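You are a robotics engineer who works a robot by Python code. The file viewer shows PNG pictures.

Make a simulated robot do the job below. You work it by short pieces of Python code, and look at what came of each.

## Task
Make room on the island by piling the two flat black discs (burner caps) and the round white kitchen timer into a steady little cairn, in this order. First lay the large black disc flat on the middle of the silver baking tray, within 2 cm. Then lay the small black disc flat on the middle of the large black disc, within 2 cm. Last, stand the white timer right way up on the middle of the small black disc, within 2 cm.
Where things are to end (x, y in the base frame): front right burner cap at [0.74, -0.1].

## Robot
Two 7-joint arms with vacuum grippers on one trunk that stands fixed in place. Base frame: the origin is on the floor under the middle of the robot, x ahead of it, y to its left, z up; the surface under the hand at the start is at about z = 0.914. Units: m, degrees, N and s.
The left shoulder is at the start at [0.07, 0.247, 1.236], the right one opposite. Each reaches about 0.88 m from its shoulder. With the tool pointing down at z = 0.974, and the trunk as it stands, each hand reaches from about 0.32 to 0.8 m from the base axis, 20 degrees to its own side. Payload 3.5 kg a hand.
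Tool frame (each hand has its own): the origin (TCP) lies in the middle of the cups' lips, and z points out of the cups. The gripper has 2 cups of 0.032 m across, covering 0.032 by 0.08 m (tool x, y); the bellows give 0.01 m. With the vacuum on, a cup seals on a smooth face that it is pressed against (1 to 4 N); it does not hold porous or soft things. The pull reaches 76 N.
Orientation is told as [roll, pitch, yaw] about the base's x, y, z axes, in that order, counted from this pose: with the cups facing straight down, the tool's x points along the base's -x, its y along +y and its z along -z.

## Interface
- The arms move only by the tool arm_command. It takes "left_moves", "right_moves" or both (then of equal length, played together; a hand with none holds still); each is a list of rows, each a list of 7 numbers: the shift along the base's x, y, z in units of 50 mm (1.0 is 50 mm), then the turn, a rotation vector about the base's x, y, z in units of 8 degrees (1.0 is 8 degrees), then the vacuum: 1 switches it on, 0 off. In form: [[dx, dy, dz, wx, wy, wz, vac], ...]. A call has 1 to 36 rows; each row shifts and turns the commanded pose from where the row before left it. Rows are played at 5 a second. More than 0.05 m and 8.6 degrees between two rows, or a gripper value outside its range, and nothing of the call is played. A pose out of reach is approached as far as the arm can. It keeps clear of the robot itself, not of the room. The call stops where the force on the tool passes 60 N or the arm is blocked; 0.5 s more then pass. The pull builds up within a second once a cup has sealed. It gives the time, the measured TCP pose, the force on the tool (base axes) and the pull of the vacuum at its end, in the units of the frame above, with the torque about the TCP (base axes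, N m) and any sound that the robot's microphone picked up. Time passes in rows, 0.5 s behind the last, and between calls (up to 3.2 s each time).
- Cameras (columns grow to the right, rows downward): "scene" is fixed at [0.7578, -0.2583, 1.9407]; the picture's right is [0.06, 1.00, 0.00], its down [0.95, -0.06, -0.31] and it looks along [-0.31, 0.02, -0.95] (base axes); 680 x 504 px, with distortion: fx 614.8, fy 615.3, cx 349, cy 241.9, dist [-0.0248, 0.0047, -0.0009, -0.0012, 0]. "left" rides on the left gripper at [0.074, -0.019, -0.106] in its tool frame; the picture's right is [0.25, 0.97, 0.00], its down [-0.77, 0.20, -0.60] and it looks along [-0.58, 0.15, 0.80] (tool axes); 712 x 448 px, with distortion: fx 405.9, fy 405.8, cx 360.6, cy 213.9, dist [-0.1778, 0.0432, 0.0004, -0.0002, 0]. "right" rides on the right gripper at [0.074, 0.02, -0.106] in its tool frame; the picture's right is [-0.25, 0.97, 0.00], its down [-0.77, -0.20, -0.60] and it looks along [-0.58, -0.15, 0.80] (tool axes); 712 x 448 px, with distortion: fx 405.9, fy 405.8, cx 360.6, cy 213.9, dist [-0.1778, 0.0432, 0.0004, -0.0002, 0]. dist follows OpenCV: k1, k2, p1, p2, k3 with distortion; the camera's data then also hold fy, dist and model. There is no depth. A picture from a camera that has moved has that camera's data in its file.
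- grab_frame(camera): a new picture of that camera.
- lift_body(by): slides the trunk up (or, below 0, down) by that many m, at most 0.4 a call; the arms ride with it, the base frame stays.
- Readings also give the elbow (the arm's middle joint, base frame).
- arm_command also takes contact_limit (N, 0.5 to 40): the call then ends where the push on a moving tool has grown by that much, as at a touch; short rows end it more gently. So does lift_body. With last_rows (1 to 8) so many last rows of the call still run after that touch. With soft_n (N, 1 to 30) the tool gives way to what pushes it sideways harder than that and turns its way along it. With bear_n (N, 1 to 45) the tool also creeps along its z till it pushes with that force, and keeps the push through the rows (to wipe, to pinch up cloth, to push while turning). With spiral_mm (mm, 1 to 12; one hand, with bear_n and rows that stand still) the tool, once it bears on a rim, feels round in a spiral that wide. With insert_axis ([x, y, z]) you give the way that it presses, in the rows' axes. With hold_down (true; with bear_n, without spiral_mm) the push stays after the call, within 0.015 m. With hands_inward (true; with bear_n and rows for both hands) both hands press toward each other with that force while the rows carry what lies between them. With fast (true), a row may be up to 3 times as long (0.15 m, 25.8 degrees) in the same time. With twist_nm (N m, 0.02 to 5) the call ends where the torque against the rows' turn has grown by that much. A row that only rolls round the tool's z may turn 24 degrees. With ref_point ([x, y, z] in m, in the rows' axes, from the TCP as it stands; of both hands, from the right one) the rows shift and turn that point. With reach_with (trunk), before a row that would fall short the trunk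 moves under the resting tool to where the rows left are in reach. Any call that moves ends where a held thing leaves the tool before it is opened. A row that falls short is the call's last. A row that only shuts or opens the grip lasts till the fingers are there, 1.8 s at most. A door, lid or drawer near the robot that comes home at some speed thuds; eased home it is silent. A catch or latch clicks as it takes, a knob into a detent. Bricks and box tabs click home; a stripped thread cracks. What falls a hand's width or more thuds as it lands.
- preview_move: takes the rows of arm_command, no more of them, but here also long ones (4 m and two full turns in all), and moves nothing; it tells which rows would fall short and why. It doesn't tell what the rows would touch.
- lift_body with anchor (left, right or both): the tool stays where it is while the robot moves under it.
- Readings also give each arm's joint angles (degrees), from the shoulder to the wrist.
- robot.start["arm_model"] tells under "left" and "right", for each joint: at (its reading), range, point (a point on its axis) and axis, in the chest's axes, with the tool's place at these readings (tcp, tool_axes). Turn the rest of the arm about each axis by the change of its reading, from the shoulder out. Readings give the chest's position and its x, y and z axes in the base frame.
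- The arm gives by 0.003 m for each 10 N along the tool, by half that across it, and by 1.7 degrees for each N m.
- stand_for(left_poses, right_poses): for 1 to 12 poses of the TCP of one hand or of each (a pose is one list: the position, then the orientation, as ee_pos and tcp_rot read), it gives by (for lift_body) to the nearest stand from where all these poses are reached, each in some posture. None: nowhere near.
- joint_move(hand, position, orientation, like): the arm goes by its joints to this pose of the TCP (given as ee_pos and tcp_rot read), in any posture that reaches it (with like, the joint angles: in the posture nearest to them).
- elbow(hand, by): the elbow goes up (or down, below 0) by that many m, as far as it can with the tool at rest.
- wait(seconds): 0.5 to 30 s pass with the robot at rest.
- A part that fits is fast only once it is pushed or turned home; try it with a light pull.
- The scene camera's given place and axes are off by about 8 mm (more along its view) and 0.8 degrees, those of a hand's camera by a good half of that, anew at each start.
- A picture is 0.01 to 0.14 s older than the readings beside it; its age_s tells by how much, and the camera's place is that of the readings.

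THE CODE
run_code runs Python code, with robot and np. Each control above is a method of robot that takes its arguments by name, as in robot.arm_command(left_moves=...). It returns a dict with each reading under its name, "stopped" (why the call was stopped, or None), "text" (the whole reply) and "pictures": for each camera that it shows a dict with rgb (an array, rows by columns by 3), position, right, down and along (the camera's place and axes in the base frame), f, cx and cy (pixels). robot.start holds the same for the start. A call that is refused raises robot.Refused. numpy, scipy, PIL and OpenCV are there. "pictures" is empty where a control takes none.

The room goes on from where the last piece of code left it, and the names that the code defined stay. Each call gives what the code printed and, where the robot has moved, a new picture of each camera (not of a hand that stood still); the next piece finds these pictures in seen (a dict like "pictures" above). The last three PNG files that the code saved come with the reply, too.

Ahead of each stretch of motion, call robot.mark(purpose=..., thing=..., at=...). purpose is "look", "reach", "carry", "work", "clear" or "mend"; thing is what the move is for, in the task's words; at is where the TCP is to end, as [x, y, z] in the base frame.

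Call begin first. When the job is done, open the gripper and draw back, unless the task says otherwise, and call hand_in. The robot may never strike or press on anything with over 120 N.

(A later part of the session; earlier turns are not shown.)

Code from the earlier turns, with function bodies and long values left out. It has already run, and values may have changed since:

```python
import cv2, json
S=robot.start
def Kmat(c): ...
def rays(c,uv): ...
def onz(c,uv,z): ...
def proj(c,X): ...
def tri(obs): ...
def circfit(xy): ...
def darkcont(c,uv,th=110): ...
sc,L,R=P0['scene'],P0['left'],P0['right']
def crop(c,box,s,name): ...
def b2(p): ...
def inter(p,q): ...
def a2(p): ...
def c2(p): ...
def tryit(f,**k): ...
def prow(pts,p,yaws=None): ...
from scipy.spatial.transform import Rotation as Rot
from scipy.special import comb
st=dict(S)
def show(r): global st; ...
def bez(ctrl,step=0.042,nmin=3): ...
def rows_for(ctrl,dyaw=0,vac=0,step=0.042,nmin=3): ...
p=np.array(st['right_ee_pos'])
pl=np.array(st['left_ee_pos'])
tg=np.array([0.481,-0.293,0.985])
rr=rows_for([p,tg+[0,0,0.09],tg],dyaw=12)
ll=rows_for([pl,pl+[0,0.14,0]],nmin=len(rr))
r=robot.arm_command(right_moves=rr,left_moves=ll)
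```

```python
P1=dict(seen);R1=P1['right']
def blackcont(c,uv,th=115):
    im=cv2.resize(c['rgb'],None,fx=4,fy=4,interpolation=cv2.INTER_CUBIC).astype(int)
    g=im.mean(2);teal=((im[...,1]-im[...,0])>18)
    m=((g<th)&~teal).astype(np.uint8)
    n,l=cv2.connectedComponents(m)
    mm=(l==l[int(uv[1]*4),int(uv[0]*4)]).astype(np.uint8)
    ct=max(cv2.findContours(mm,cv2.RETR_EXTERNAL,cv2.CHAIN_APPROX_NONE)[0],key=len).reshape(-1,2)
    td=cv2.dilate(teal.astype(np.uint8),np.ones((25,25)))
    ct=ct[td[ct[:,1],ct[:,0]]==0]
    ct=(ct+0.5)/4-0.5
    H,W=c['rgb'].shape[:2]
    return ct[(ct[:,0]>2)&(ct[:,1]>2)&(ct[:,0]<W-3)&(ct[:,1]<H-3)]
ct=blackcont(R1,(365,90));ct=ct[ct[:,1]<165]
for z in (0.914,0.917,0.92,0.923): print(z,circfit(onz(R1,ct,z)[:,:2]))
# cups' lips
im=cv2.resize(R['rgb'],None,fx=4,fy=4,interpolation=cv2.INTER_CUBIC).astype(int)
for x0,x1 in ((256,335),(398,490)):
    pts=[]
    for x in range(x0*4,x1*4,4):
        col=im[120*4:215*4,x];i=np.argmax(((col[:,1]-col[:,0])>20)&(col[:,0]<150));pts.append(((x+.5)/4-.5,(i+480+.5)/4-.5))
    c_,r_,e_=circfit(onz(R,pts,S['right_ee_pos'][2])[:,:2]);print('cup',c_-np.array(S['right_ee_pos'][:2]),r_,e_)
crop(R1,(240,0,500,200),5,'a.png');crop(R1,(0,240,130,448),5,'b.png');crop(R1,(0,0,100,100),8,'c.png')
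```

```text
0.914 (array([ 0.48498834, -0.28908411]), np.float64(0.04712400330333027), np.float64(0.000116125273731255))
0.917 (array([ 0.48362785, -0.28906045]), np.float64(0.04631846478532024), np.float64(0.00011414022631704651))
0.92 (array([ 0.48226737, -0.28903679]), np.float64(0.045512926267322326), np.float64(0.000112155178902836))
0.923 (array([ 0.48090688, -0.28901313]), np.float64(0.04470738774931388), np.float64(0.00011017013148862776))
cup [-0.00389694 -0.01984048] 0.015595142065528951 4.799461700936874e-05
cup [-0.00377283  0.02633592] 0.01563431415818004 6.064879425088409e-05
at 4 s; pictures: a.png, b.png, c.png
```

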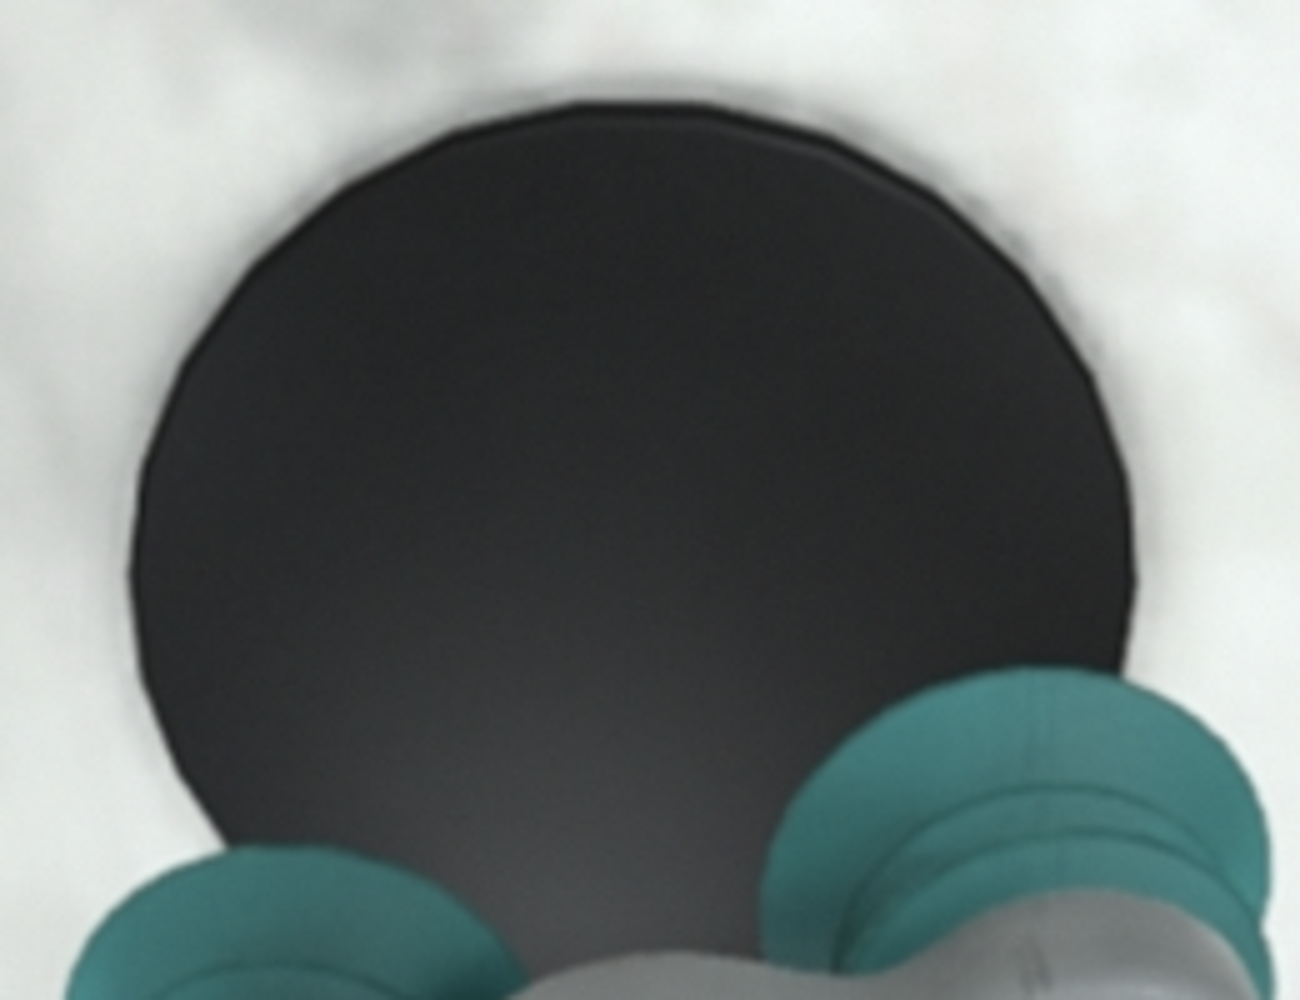

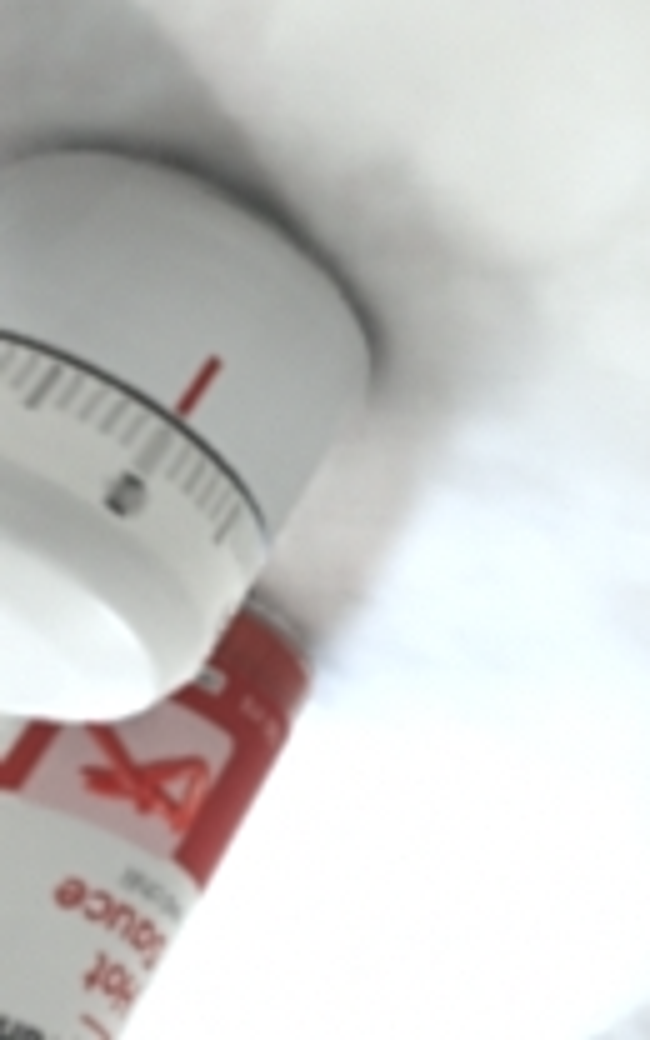

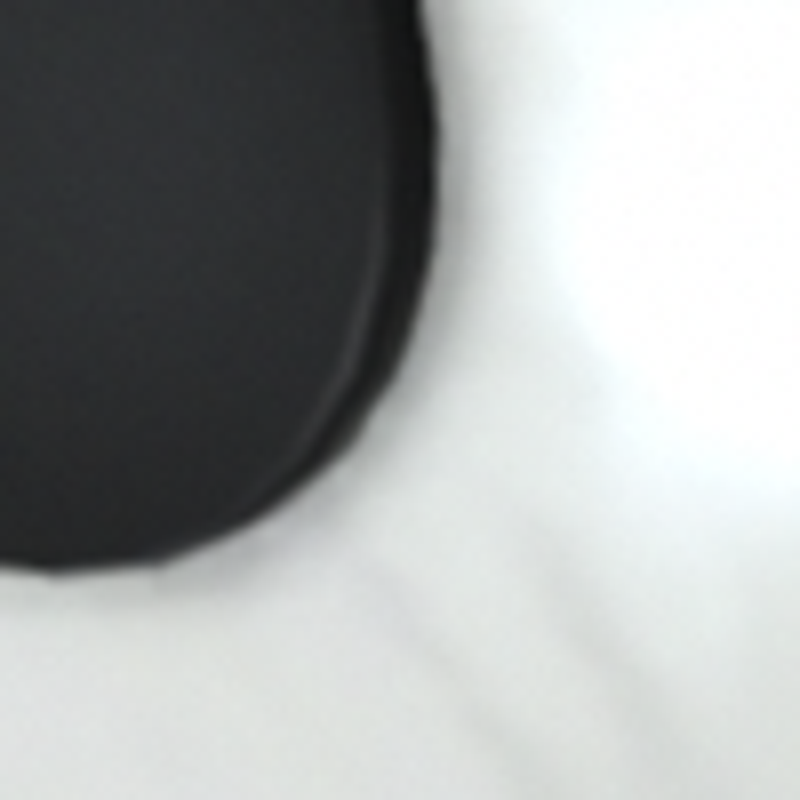

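```python
robot.mark(purpose='reach',thing='large black disc',at=[0.482,-0.293,0.921])
p=np.array(st['right_ee_pos'])
r=robot.arm_command(right_moves=rows_for([p,[0.4825,-0.293,0.932]],step=0.02));show(r)
r=robot.arm_command(right_moves=[[0,0,-0.06,0,0,0,1]]*7,contact_limit=5);show(r)
```

```text
stopped: None
  time_s 5.3
  left_ee_pos [0.456, 0.0875, 1.1034]
  right_ee_pos [0.4828, -0.2938, 0.9331]
  right_tcp_rot [-0.1, 0.1, 11.8]
  right_contact_force [0.1, 0.1, 0.2]
  right_torque [0.02, 0.0, -0.01]
  right_pull 0.1
  right_joint angles [136.7, -9.3, -19.4, 116.2, -21.5, -22.2, -11.9]
  right_elbow [0.3359, -0.2027, 1.4054]
  chest position [-0.0, -0.0005, 1.1661]
stopped: stopped in row 7 (right hand): the force on the tool changed by as much as was asked; the commanded pose now lies on the row's line, as far along as the tool got
  time_s 7.1
  left_ee_pos [0.4559, 0.0865, 1.1027]
  right_ee_pos [0.4827, -0.2933, 0.9209]
  right_tcp_rot [-0.1, -0.3, 11.8]
  right_contact_force [0.0, -0.3, -0.8]
  right_torque [0.03, -0.04, 0.01]
  right_pull 75.5
  right_joint angles [134.9, -9.0, -19.2, 115.9, -21.1, -20.3, -11.9]
  right_elbow [0.3442, -0.2013, 1.3907]
  chest position [-0.0004, -0.0002, 1.166]
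at 7 s; pictures: scene, right
```

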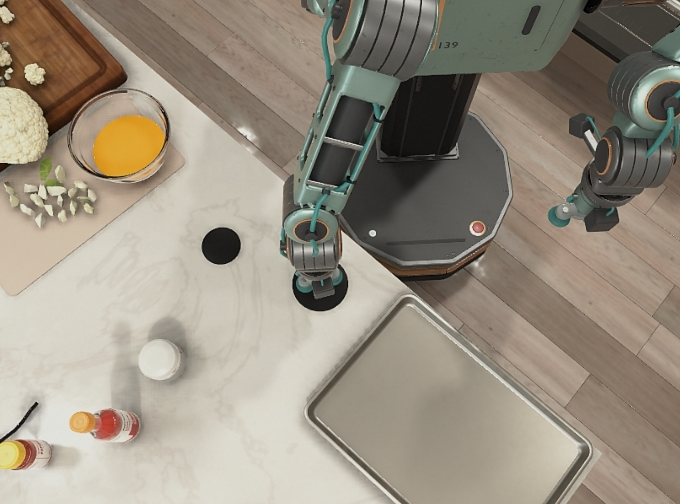

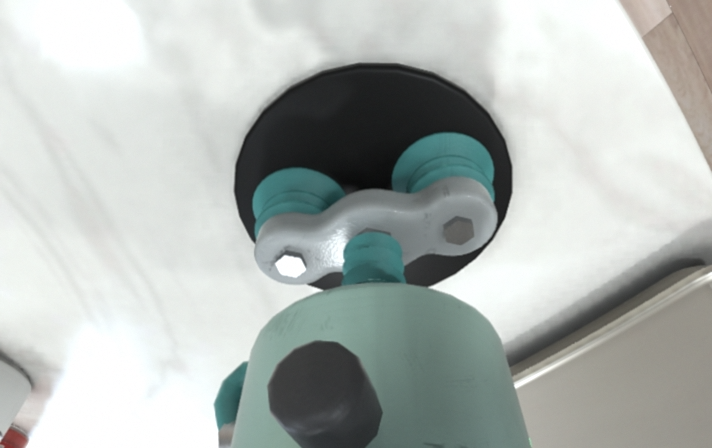

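```python
P2=dict(seen)
robot.mark(purpose='carry',thing='large black disc',at=[0.735,-0.103,0.922])
p=np.array(st['right_ee_pos']);tg=np.array([0.735,-0.103,0.940])
rr=rows_for([p,p+[0,0,0.07],p+[0,0,0.10],tg+[0,0,0.09],tg+[0,0,0.06],tg],vac=1,step=0.036)
print((p+np.cumsum(np.array(rr)[:,:3],0)*0.05).round(3))
pv=robot.preview_move(right_moves=rr);print(pv['text'])
if 'every row is in reach' in pv['text']:
    r=robot.arm_command(right_moves=rr);show(r)
    Lf=robot.grab_frame(camera='left')['pictures']['left'];crop(Lf,(0,60,360,448),3,'a.png')
```

```text
[[ 0.483 -0.293  0.929]
 [ 0.484 -0.292  0.949]
 [ 0.497 -0.282  0.976]
 [ 0.522 -0.264  0.993]
 [ 0.549 -0.243  1.002]
 [ 0.577 -0.222  1.007]
 [ 0.605 -0.201  1.01 ]
 [ 0.633 -0.18   1.01 ]
 [ 0.661 -0.158  1.008]
 [ 0.689 -0.137  1.003]
 [ 0.716 -0.117  0.991]
 [ 0.733 -0.105  0.968]
 [ 0.735 -0.103  0.948]
 [ 0.735 -0.103  0.94 ]]
every row is in reach
stopped: None
  time_s 10.3
  left_ee_pos [0.4564, 0.0864, 1.1024]
  right_ee_pos [0.7336, -0.1019, 0.9396]
  right_tcp_rot [0.0, -0.1, 11.9]
  right_contact_force [0.4, -0.3, -2.1]
  right_torque [0.0, 0.04, -0.03]
  right_pull 75.6
  right_joint angles [102.6, -11.8, -1.7, 31.9, -12.1, -69.9, 10.7]
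  right_elbow [0.4172, -0.1754, 1.2118]
  chest position [0.0001, -0.0003, 1.1661]
at 10 s; pictures: scene, right, a.png
```

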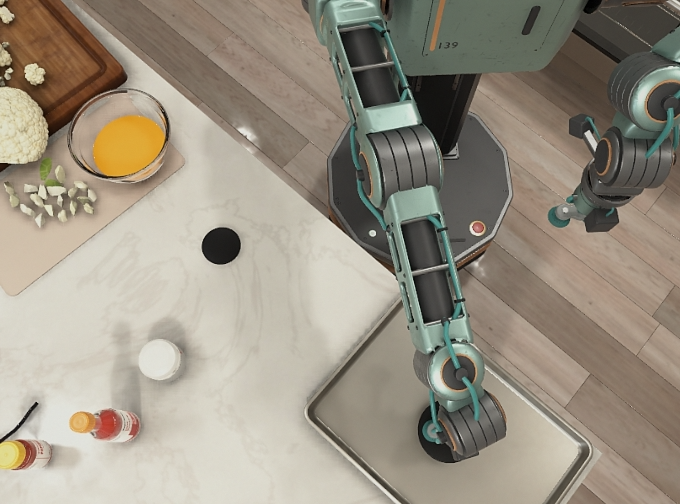

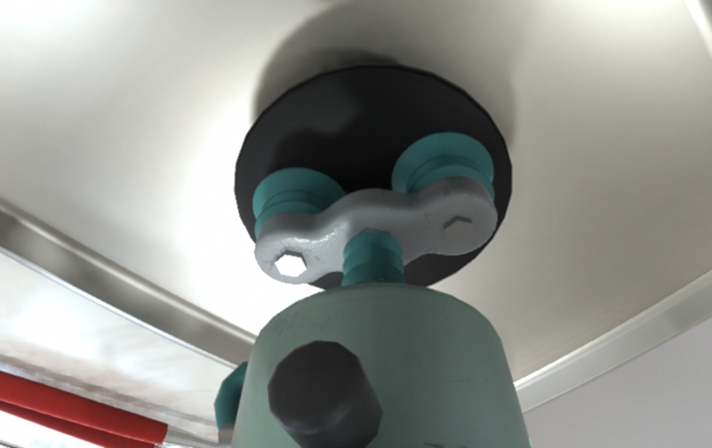

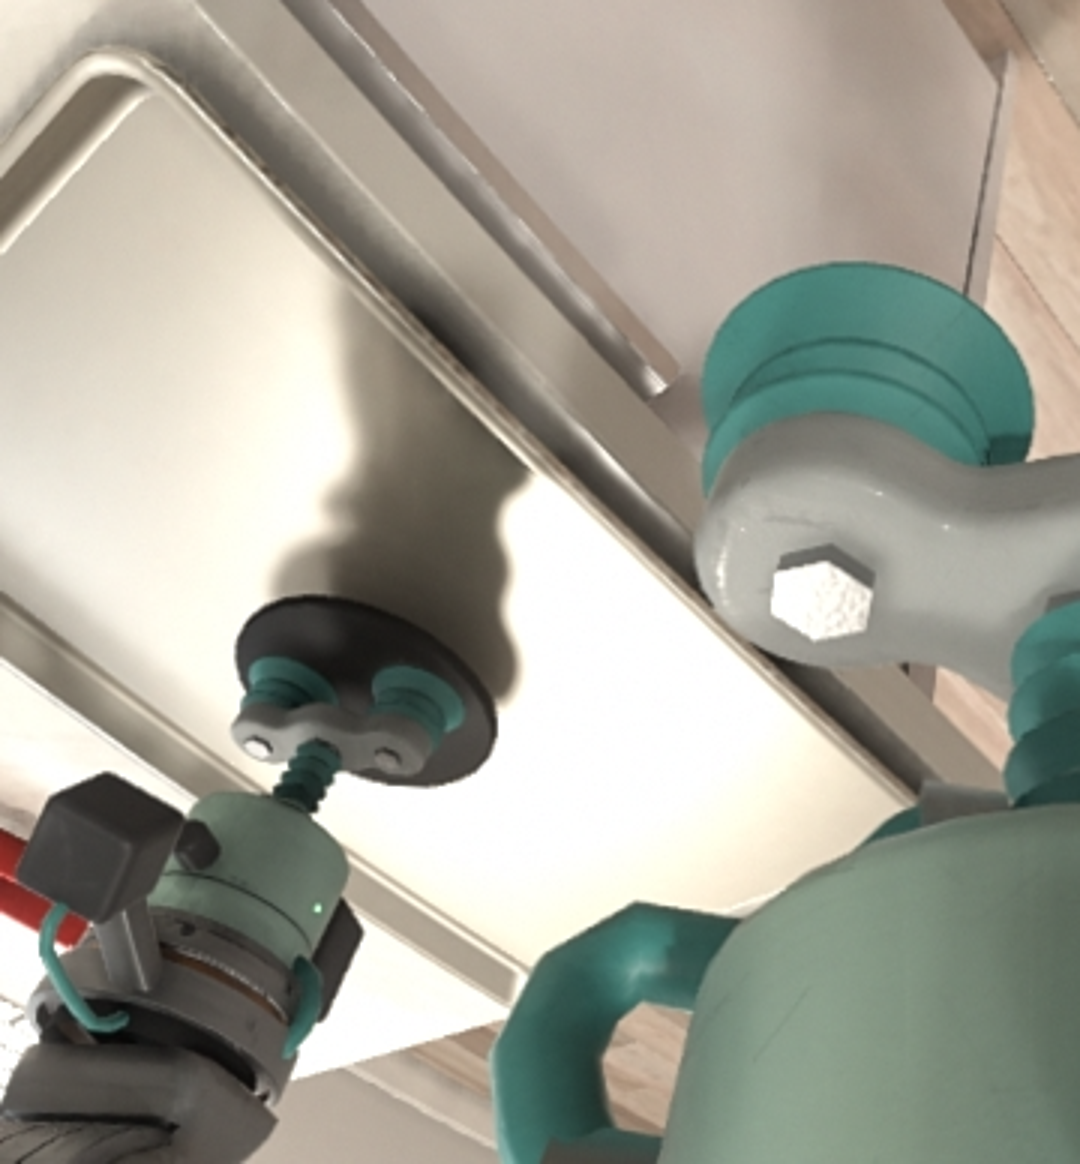

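```python
robot.mark(purpose='carry',thing='large black disc',at=[0.735,-0.102,0.922])
r=robot.arm_command(right_moves=[[0.01,0,-0.08,0,0,0,1]]*2+[[0,0,-0.05,0,0,0,1]]*7,contact_limit=4);show(r)
```

```text
stopped: stopped in row 7 (right hand): the force on the tool changed by as much as was asked; the commanded pose now lies on the row's line, as far along as the tool got
  time_s 12.2
  left_ee_pos [0.4563, 0.0864, 1.1024]
  right_ee_pos [0.7348, -0.1017, 0.9245]
  right_tcp_rot [0.0, -0.2, 11.9]
  right_contact_force [0.8, 0.4, -0.8]
  right_torque [0.05, -0.06, 0.0]
  right_pull 75.7
  right_joint angles [100.7, -11.7, -2.0, 30.5, -11.6, -69.3, 10.2]
  right_elbow [0.4182, -0.1756, 1.1984]
  chest position [0.0001, -0.0003, 1.166]
at 12 s; pictures: scene, right
```

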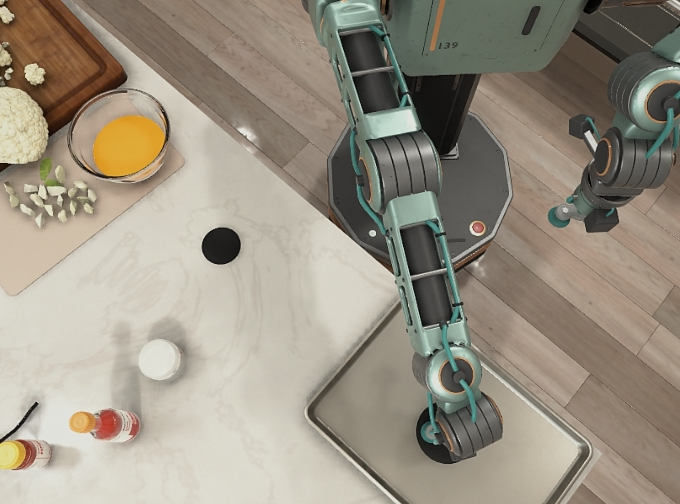

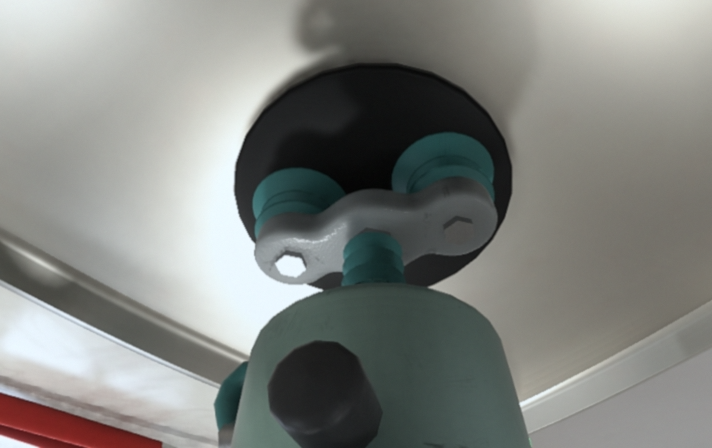

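```python
p=np.array(st['right_ee_pos'])
robot.mark(purpose='clear',thing='large black disc',at=[float(p[0]),float(p[1]),0.945])
r=robot.arm_command(right_moves=[[0,0,0,0,0,0,0]]*3+[[0,0,0.12,0,0,0,0],[0,0,0.28,0,0,0,0]]);show(r)
if r['right_pull']<2 and r['stopped'] is None:
    robot.mark(purpose='reach',thing='small black disc',at=[0.392,-0.445,0.921])
    p=np.array(st['right_ee_pos']);tg=np.array([0.3916,-0.445,0.965])
    rr=rows_for([p,p+[0,0,0.08],tg+[0,0,0.08],tg],dyaw=38,vac=0)
    pv=robot.preview_move(right_moves=rr);print(pv['text'])
    if 'every row is in reach' in pv['text']:
        r=robot.arm_command(right_moves=rr);show(r)
Lf=robot.grab_frame(camera='left')['pictures']['left'];crop(Lf,(0,60,360,448),3,'a.png')
```

```text
stopped: None
  time_s 14.1
  left_ee_pos [0.4561, 0.0862, 1.1025]
  right_ee_pos [0.7356, -0.1038, 0.9444]
  right_tcp_rot [0.0, -0.2, 11.9]
  right_contact_force [1.2, -0.3, 1.2]
  right_torque [0.0, 0.01, 0.05]
  right_pull 0.1
  right_joint angles [102.6, -11.6, -1.4, 31.1, -11.8, -70.8, 10.3]
  right_elbow [0.4181, -0.1734, 1.2114]
  chest position [-0.0001, -0.0004, 1.1661]
every row is in reach
stopped: None
  time_s 17.9
  left_ee_pos [0.4561, 0.0861, 1.1026]
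  right_ee_pos [0.3913, -0.444, 0.965]
  right_tcp_rot [0.1, -0.3, 49.9]
  right_contact_force [0.2, -0.1, 0.0]
  right_torque [0.01, 0.01, 0.03]
  right_pull 0.1
  right_joint angles [138.1, -0.7, -46.6, 123.9, -32.1, -21.5, -75.0]
  right_elbow [0.3235, -0.2653, 1.4187]
  chest position [-0.0002, -0.0006, 1.1658]
at 18 s; pictures: scene, right, a.png
```

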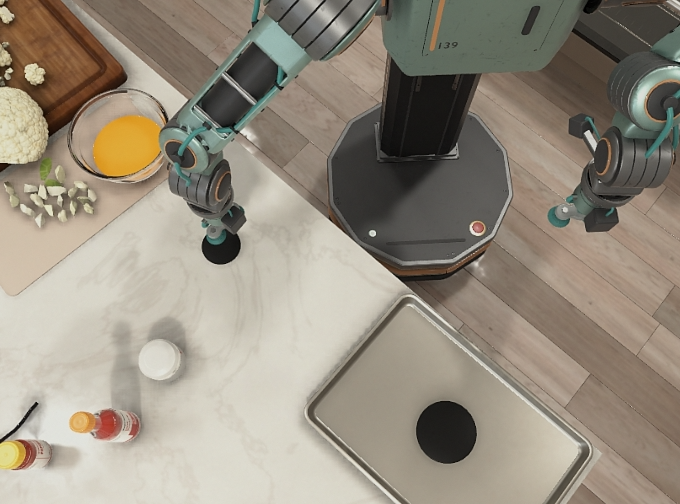

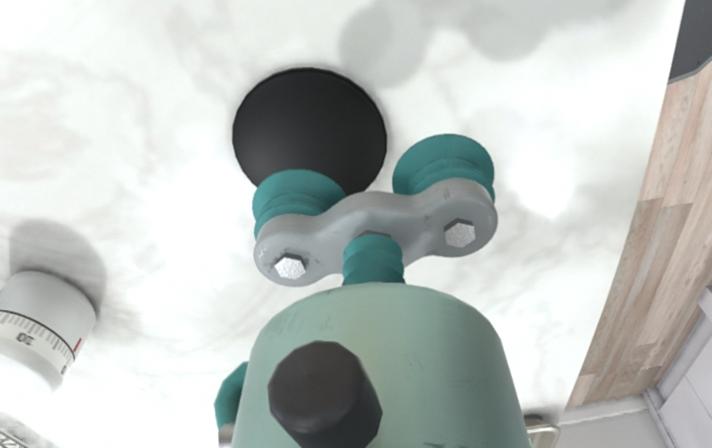

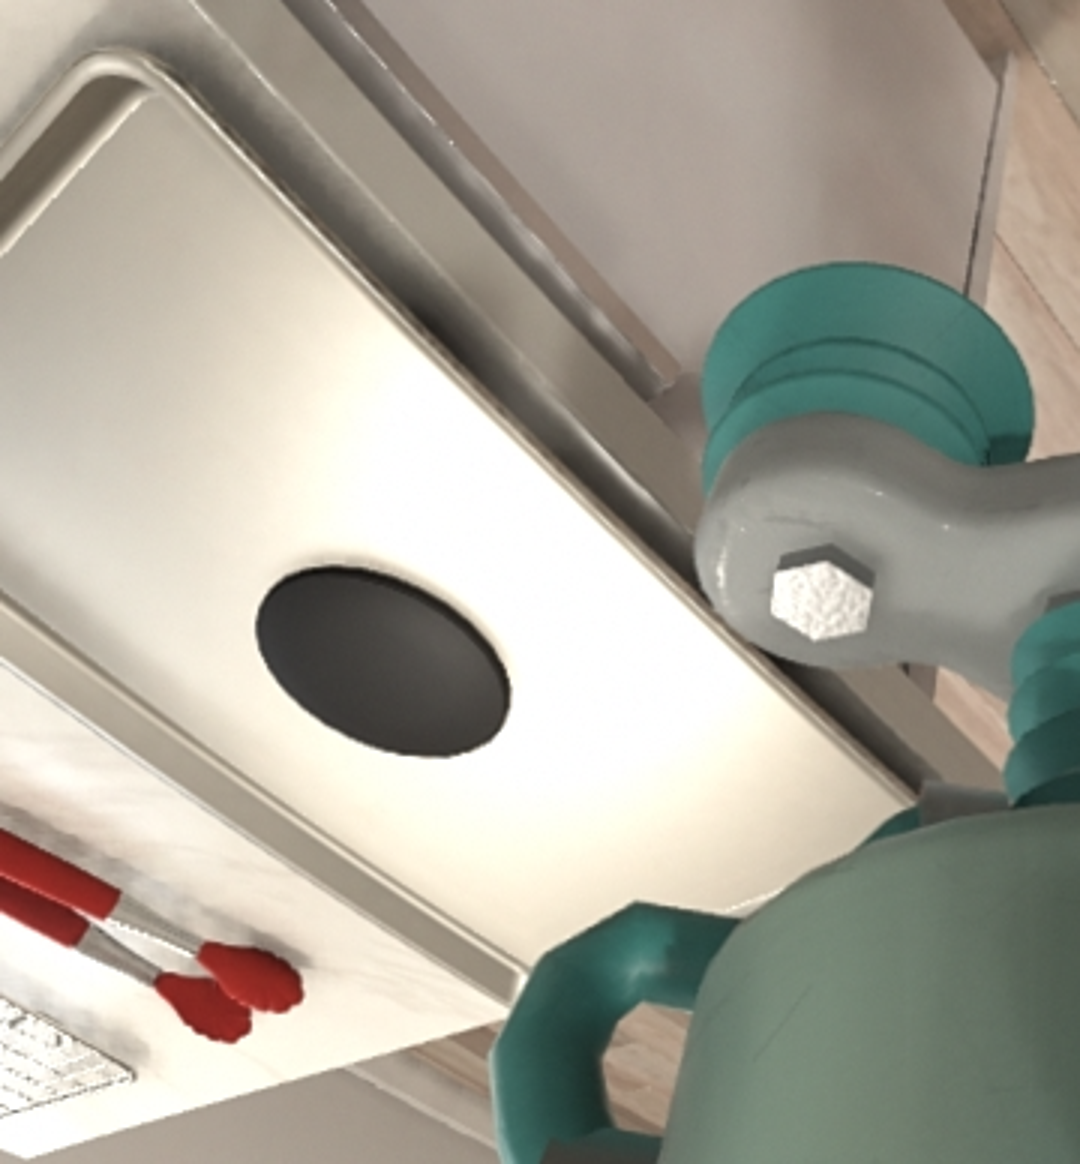

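```python
P3=dict(seen);L3=Lf
print('big on tray, scene',circfit(onz(P3['scene'],darkcont(P3['scene'],(446,432),90),0.923)[:,:2]),'tray mid in scene (0.7521,-0.1045)')
print('big on tray, left',circfit(onz(L3,darkcont(L3,(128,280),150),0.921)[:,:2]))
def corr(c,yaw):
    c=dict(c);c['position']=np.array(c['position'])+Rot.from_euler('z',yaw,degrees=True).apply([0.0007,-0.003,0.003]);return c
R3=corr(P3['right'],50)
ct=blackcont(R3,(310,120));ct=ct[ct[:,1]<182]
for z in (0.916,0.918,0.92): print(z,circfit(onz(R3,ct,z)[:,:2]))
crop(R3,(0,240,130,448),5,'b.png')
```

```text
big on tray, scene (array([ 0.75276532, -0.10377015]), np.float64(0.047898974632120575), np.float64(0.00019732031924133417)) tray mid in scene (0.7521,-0.1045)
big on tray, left (array([ 0.7497479 , -0.10245749]), np.float64(0.050327552604945834), np.float64(0.0009219968038106646))
0.916 (array([ 0.41050011, -0.46085334]), np.float64(0.033847376551559984), np.float64(0.0001965939602120645))
0.918 (array([ 0.40949374, -0.4612259 ]), np.float64(0.03341756859535373), np.float64(0.00019409752897127722))
0.92 (array([ 0.40848736, -0.46159846]), np.float64(0.03298776063914019), np.float64(0.00019160109773048807))
at 18 s; pictures: b.png
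```

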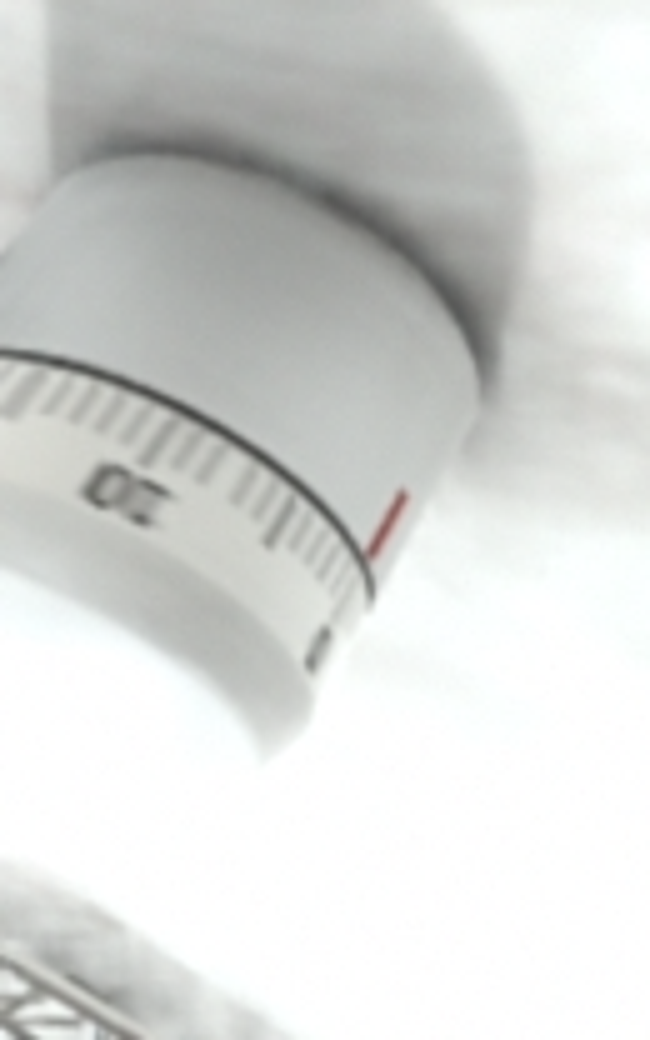

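```python
robot.mark(purpose='reach',thing='small black disc',at=[0.3913,-0.4455,0.921])
p=np.array(st['right_ee_pos'])
r=robot.arm_command(right_moves=rows_for([p,[0.3913,-0.4452,0.931]],step=0.02));show(r)
r=robot.arm_command(right_moves=[[0,0,-0.05,0,0,0,1]]*7,contact_limit=3.5);show(r)
```

```text
stopped: None
  time_s 18.9
  left_ee_pos [0.456, 0.0863, 1.1026]
  right_ee_pos [0.3899, -0.4445, 0.9321]
  right_tcp_rot [0.1, -0.3, 49.9]
  right_contact_force [0.0, 0.3, -0.5]
  right_torque [0.02, 0.05, 0.01]
  right_pull 0.0
  right_joint angles [133.6, 1.5, -44.7, 123.4, -31.4, -16.6, -75.1]
  right_elbow [0.3415, -0.2775, 1.396]
  chest position [-0.0003, -0.0004, 1.1658]
stopped: stopped in row 6 (right hand): the force on the tool changed by as much as was asked; the commanded pose now lies on the row's line, as far along as the tool got
  time_s 20.7
  left_ee_pos [0.4561, 0.0864, 1.1025]
  right_ee_pos [0.3916, -0.4445, 0.9208]
  right_tcp_rot [-1.9, -0.2, 49.9]
  right_contact_force [0.3, 0.4, 0.4]
  right_torque [-0.47, -0.56, -0.02]
  right_pull 37.6
  right_joint angles [132.4, 1.6, -43.9, 124.3, -30.8, -12.7, -75.2]
  right_elbow [0.3473, -0.2812, 1.3883]
  chest position [-0.0001, -0.0003, 1.1658]
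at 21 s; pictures: scene, right
```

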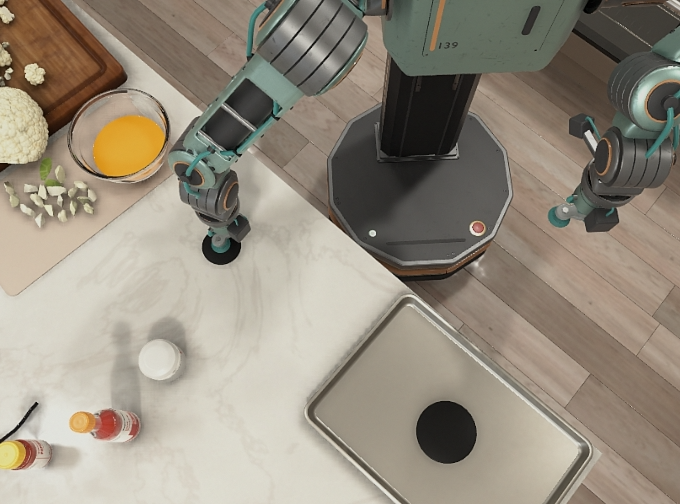

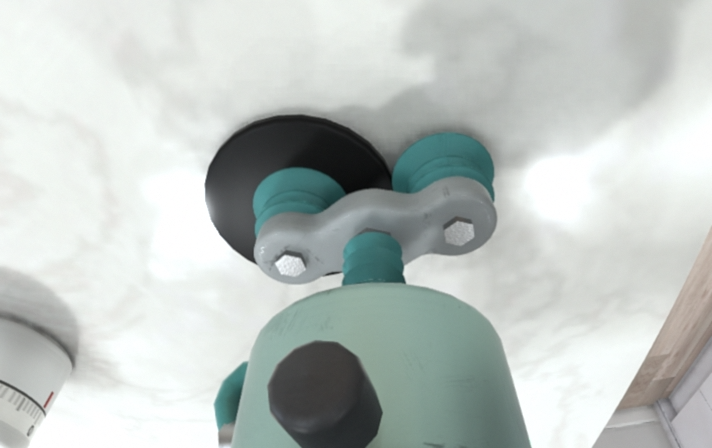

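```python
P4=dict(seen);R4=corr(P4['right'],50)
ct=blackcont(R4,(260,145));ct=ct[(ct[:,1]<180)|(ct[:,0]<245)]
for z in (0.916,0.918,0.92): print(z,circfit(onz(R4,ct,z)[:,:2]))
crop(R4,(190,90,520,300),4,'a.png');crop(P4['scene'],(180,200,270,280),10,'b.png')
print(r['text'])
```

```text
0.916 (array([ 0.41218526, -0.45657276]), np.float64(0.036592488349847845), np.float64(0.0014197800820921823))
0.918 (array([ 0.41071129, -0.45714783]), np.float64(0.03594137645750349), np.float64(0.001394517091307611))
0.92 (array([ 0.40923732, -0.45772291]), np.float64(0.035290264565152656), np.float64(0.0013692541005230728))
time_s: 20.7
left_ee_pos: [0.4561, 0.0864, 1.1025]
left_tcp_rot: [0.0, 0.0, -0.1]
left_contact_force: [0.2, 1.0, 0.0]
left_torque: [0.01, 0.03, 0.02]
left_pull: 0.1
left_joint angles: [145.2, 12.7, 53.3, 110.2, 50.8, -43.2, 4.9]
left_elbow: [0.2899, 0.3021, 1.4445]
right_ee_pos: [0.3916, -0.4445, 0.9208]
right_tcp_rot: [-1.9, -0.2, 49.9]
right_contact_force: [0.3, 0.4, 0.4]
right_torque: [-0.47, -0.56, -0.02]
right_pull: 37.6
right_joint angles: [132.4, 1.6, -43.9, 124.3, -30.8, -12.7, -75.2]
right_elbow: [0.3473, -0.2812, 1.3883]
right joints allow a turn about the tool's z of: [250.0, -100.0]
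trunk travel left (down, up): [-0.662, 0.178]
chest position: [-0.0001, -0.0003, 1.1658]
chest axes: [[1.0, 0.0, -0.0001], [0.0, 1.0, -0.0001], [0.0001, 0.0001, 1.0]]
stopped in row 6 (right hand): the force on the tool changed by as much as was asked; the commanded pose now lies on the row's line, as far along as the tool got
at 21 s; pictures: a.png, b.png
```

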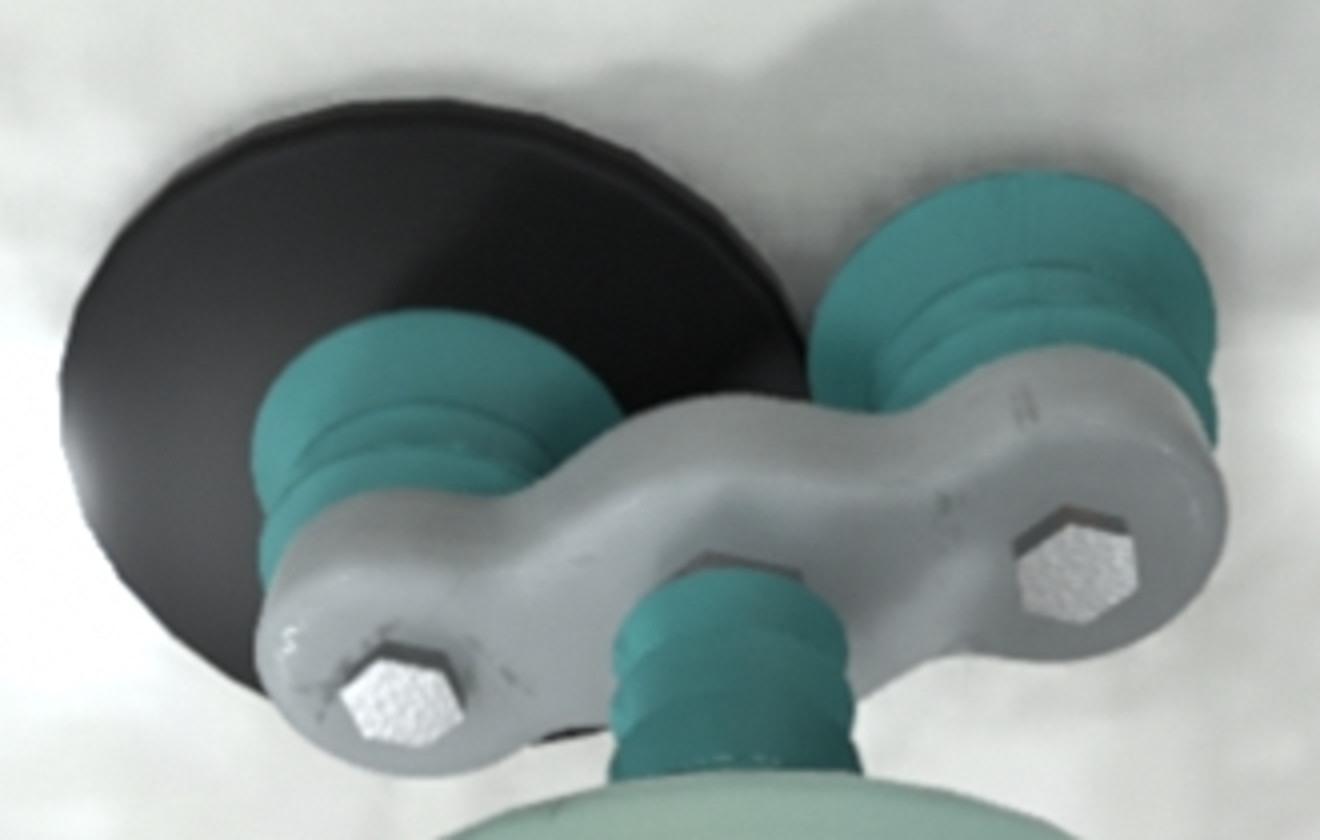

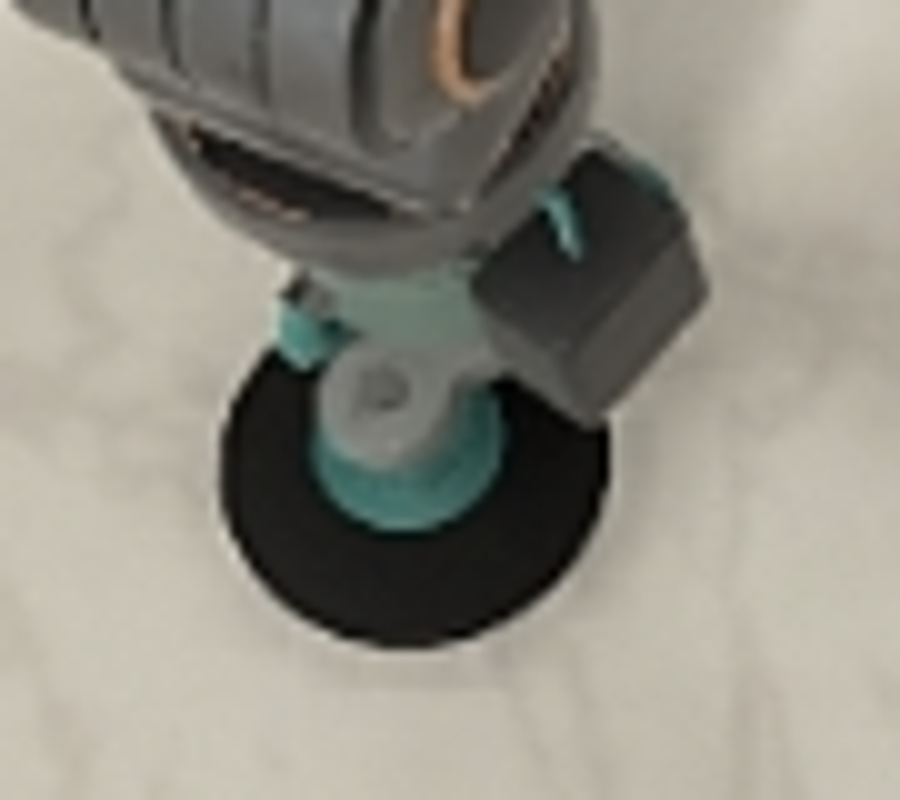

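```python
robot.mark(purpose='carry',thing='small black disc',at=[0.721,-0.086,0.932])
r=robot.arm_command(right_moves=[[0,0,0.06,0,0,0,1]]+[[0,0,0.1,0,0,0,1]]*3,contact_limit=8);show(r)
```

```text
stopped: None
  time_s 21.9
  left_ee_pos [0.4561, 0.0864, 1.1026]
  right_ee_pos [0.3908, -0.4465, 0.9388]
  right_tcp_rot [-0.5, 0.2, 49.9]
  right_contact_force [-0.5, -0.8, -1.4]
  right_torque [-0.5, -0.54, 0.0]
  right_pull 37.4
  right_joint angles [134.8, 0.8, -45.0, 123.8, -31.1, -17.1, -75.1]
  right_elbow [0.3373, -0.2751, 1.4011]
  chest position [-0.0001, -0.0003, 1.1658]
at 22 s; pictures: scene, right
```

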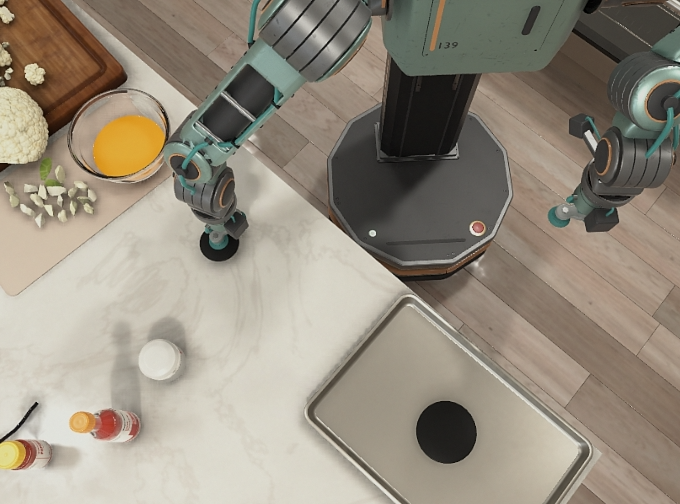

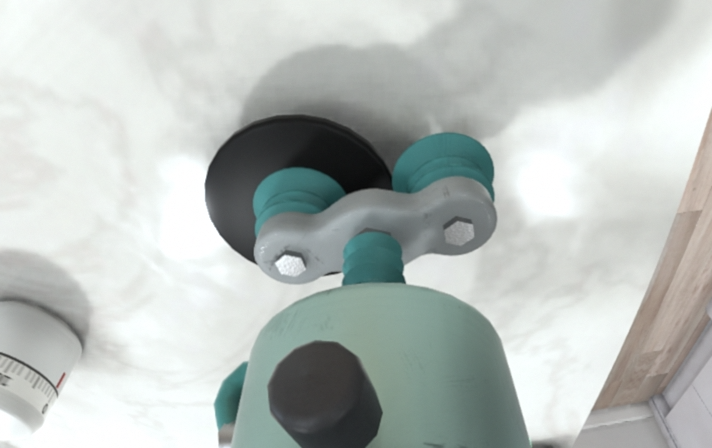

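```python
P5=dict(seen)
robot.mark(purpose='carry',thing='small black disc',at=[0.721,-0.086,0.932])
p=np.array(st['right_ee_pos']);tg=np.array([0.7208,-0.0865,0.948])
rr=rows_for([p,p+[0,0,0.07],tg+[0,0,0.08],tg+[0,0,0.05],tg],vac=1,step=0.038)
print((p+np.cumsum(np.array(rr)[:,:3],0)*0.05).round(3))
pv=robot.preview_move(right_moves=rr);print(pv['text'])
if 'every row is in reach' in pv['text']:
    r=robot.arm_command(right_moves=rr);show(r)
    Lf=robot.grab_frame(camera='left')['pictures']['left'];crop(Lf,(40,220,220,370),6,'a.png')
    crop(r['pictures']['scene'],(400,385,500,485),9,'b.png')
```

```text
[[ 0.393 -0.445  0.947]
 [ 0.403 -0.433  0.96 ]
 [ 0.424 -0.41   0.973]
 [ 0.448 -0.384  0.982]
 [ 0.473 -0.357  0.989]
 [ 0.498 -0.33   0.994]
 [ 0.523 -0.303  0.998]
 [ 0.548 -0.276  1.002]
 [ 0.573 -0.248  1.004]
 [ 0.598 -0.221  1.005]
 [ 0.623 -0.194  1.005]
 [ 0.648 -0.166  1.004]
 [ 0.672 -0.139  1.   ]
 [ 0.697 -0.112  0.993]
 [ 0.716 -0.092  0.976]
 [ 0.721 -0.087  0.957]
 [ 0.721 -0.086  0.948]]
every row is in reach
stopped: None
  time_s 26.5
  left_ee_pos [0.4563, 0.0863, 1.1025]
  right_ee_pos [0.7217, -0.0857, 0.9473]
  right_tcp_rot [0.0, 0.1, 49.8]
  right_contact_force [-0.3, 0.2, -1.0]
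  right_torque [-0.45, -0.56, 0.0]
  right_pull 38.1
  right_joint angles [105.8, -13.5, -4.2, 36.8, -20.3, -67.6, -19.1]
  right_elbow [0.4134, -0.1686, 1.2324]
  chest position [-0.0, -0.0003, 1.1658]
Traceback (most recent call last):
  File "code16", line 11, in <module>
    crop(r['pictures']['scene'],(400,385,500,485),9,'b.png')
         ~~~~~~~~~~~~~^^^^^^^^^
KeyError: 'scene'
at 27 s; pictures: scene, right, a.png
```

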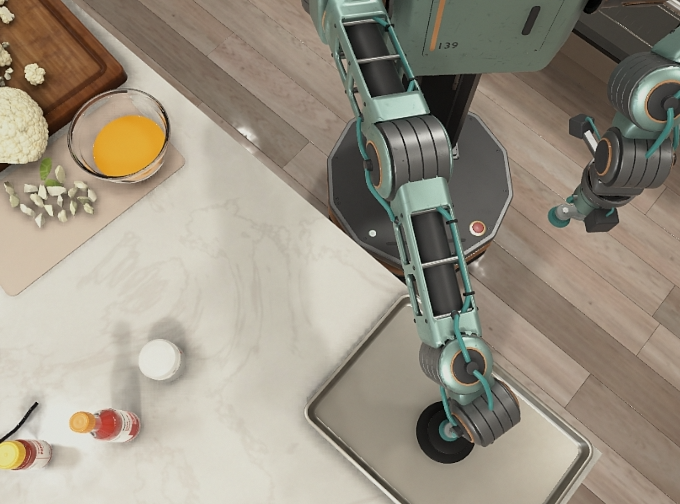

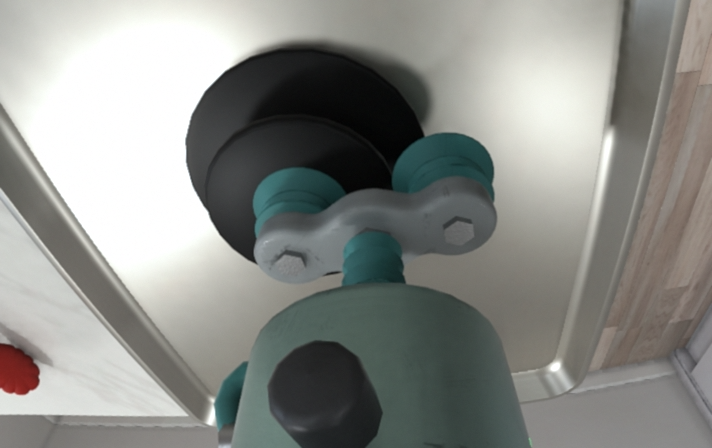

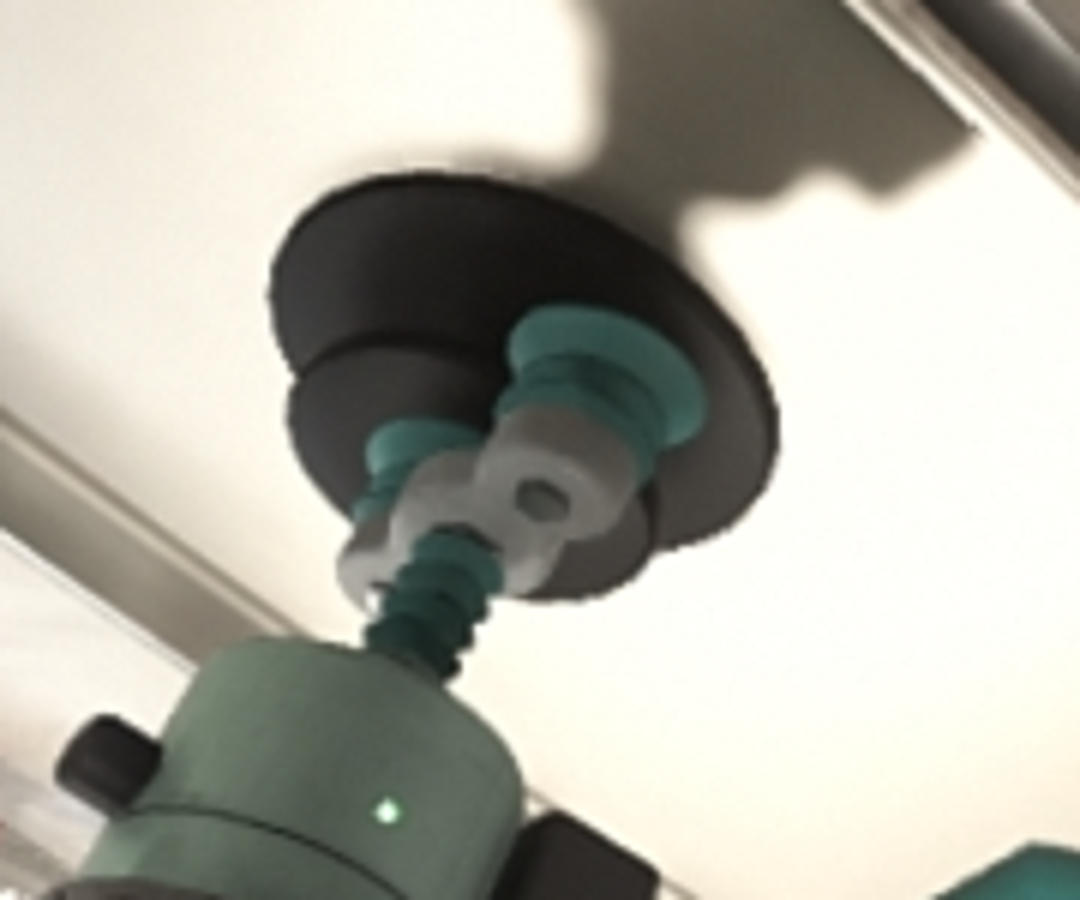

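```python
P6=dict(seen);R6=corr(P6['right'],50)
ct=blackcont(R6,(260,90),60);ct=ct[(ct[:,1]<128)|((ct[:,0]<205)&(ct[:,1]<195))]
for z in (0.919,0.921): print('big',z,circfit(onz(R6,ct,z)[:,:2]))
R5=P5['right'];ct=blackcont(R5,(260,145),70);ct=ct[((ct[:,1]<160)&(ct[:,0]<375))|(ct[:,0]<245)]
for dz in (0.005,0.003): print('small',dz,circfit(onz(R6,ct,0.9475-dz)[:,:2]))
```

```text
big 0.919 (array([ 0.73593923, -0.09949982]), np.float64(0.045374582324915175), np.float64(0.003319997023046425))
big 0.921 (array([ 0.73487134, -0.09996136]), np.float64(0.044717931350608836), np.float64(0.0032719507564321583))
small 0.005 (array([ 0.73586565, -0.10584618]), np.float64(0.026935929667624807), np.float64(0.002664870323828186))
small 0.003 (array([ 0.73458025, -0.10629162]), np.float64(0.026466253474635278), np.float64(0.002618403535269711))
at 27 s; pictures: none, as the robot has not moved
```

```python
def rfit(xy,tol=0.0004):
    rng=np.random.default_rng(0);best=None
    for i in range(600):
        try:c,r_,_=circfit(xy[rng.choice(len(xy),3,replace=False)])
        except: continue
        m=np.abs(np.linalg.norm(xy-c,axis=1)-r_)<tol
        if best is None or m.sum()>best.sum():best=m
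    return circfit(xy[best])+(best.mean(),)
ct=blackcont(R6,(260,90),90);ct=ct[((ct[:,1]<100)&(ct[:,0]<330))|((ct[:,0]<205)&(ct[:,1]<195))]
ct2=blackcont(R6,(380,100),35);ct2=ct2[(ct2[:,1]<128)&(ct2[:,0]>340)]
for z in (0.919,0.921): print('big',z,rfit(onz(R6,np.r_[ct,ct2],z)[:,:2]))
ct=blackcont(R5,(260,145),95);ct=ct[((ct[:,1]<140)&(ct[:,0]<330))|(ct[:,0]<245)]
ct2=blackcont(R5,(350,160),40);ct2=ct2[(ct2[:,1]<170)&(ct2[:,0]>335)]
for dz in (0.005,0.003): print('small',dz,rfit(onz(R6,np.r_[ct,ct2],0.9475-dz)[:,:2]))
```

```text
big 0.919 (array([ 0.74262017, -0.10120163]), np.float64(0.04827481391473349), np.float64(0.0002027066230779215), np.float64(0.7934947049924357))
big 0.921 (array([ 0.74145201, -0.10164395]), np.float64(0.04757243893901995), np.float64(0.0002007128800493061), np.float64(0.7957639939485628))
small 0.005 (array([ 0.74215038, -0.09922541]), np.float64(0.035138320157465736), np.float64(0.00010939772816171235), np.float64(0.6709732988802756))
small 0.003 (array([ 0.74075622, -0.09978549]), np.float64(0.03452666154817357), np.float64(0.00010783260113903802), np.float64(0.6718346253229974))
at 27 s; pictures: none, as the robot has not moved
```

```python
robot.mark(purpose='carry',thing='small black disc',at=[0.722,-0.087,0.932])
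r=robot.arm_command(right_moves=[[0.008,-0.01,-0.08,0,0,0,1]]*2+[[0,0,-0.05,0,0,0,1]]*6,contact_limit=3.5);show(r)
Lf=robot.grab_frame(camera='left')['pictures']['left'];crop(Lf,(40,220,220,370),6,'a.png')
# timer, from the pictures taken so far
def f5(p): return (np.array(p,float)+0.5)/5-0.5+np.array([0,240])
R1c=corr(P1['right'],12)
print('red tip low',tri([(R1c,f5((215,358))),(R3,f5((405,490)))]))
print('red tip seam',tri([(R1c,f5((181,415))),(R3,f5((369,560)))]))
seam3=f5([(5,353),(80,362),(160,393),(240,440),(310,497),(355,550),(373,595)])
seam1=f5([(5,333),(80,358),(150,398),(210,450),(250,502),(267,540)])
for z in (0.945,0.95,0.955): print(z,circfit(onz(R3,seam3,z)[:,:2]),circfit(onz(R1c,seam1,z)[:,:2]),circfit(np.r_[onz(R3,seam3,z),onz(R1c,seam1,z)][:,:2]))
```

```text
stopped: stopped in row 8 (right hand): the force on the tool changed by as much as was asked; the commanded pose now lies on the row's line, as far along as the tool got
  time_s 28.6
  left_ee_pos [0.456, 0.0864, 1.1025]
  right_ee_pos [0.7216, -0.0865, 0.9303]
  right_tcp_rot [0.0, 0.2, 49.8]
  right_contact_force [0.0, -0.2, -1.7]
  right_torque [-0.51, -0.56, -0.03]
  right_pull 38.1
  right_joint angles [103.6, -13.5, -4.6, 35.2, -19.7, -67.1, -19.6]
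  right_elbow [0.4195, -0.1672, 1.2183]
  chest position [-0.0003, -0.0003, 1.1658]
red tip low (array([ 0.5963788 , -0.51787462,  0.93778553]), [array([-0.1,  0.1]), array([ 0. , -0.1])])
red tip seam (array([ 0.59693328, -0.51752335,  0.94763425]), [array([-0.3,  0.5]), array([ 0.4, -0.5])])
0.945 (array([ 0.61645602, -0.54827641]), np.float64(0.03156556527868184), np.float64(0.00043218213043514134)) (array([ 0.61184938, -0.55101598]), np.float64(0.03075560820861928), np.float64(0.00044255242011937665)) (array([ 0.61163377, -0.54688175]), np.float64(0.027726151752602873), np.float64(0.0011379712659095507))
0.95 (array([ 0.60535843, -0.54601632]), np.float64(0.030337333166678665), np.float64(0.0004153657051263248)) (array([ 0.60489545, -0.54218455]), np.float64(0.029713045218503133), np.float64(0.0004275506431662405)) (array([ 0.60619911, -0.5448548 ]), np.float64(0.03134908718386547), np.float64(0.0011139744870742332))
0.955 (array([ 0.59426085, -0.54375623]), np.float64(0.02910910105467069), np.float64(0.0003985492798175858)) (array([ 0.59794152, -0.53335313]), np.float64(0.028670482228390567), np.float64(0.00041254886621295623)) (array([ 0.60077299, -0.54182823]), np.float64(0.03493106200007746), np.float64(0.0024347986814314514))
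at 29 s; pictures: scene, right, a.png
```

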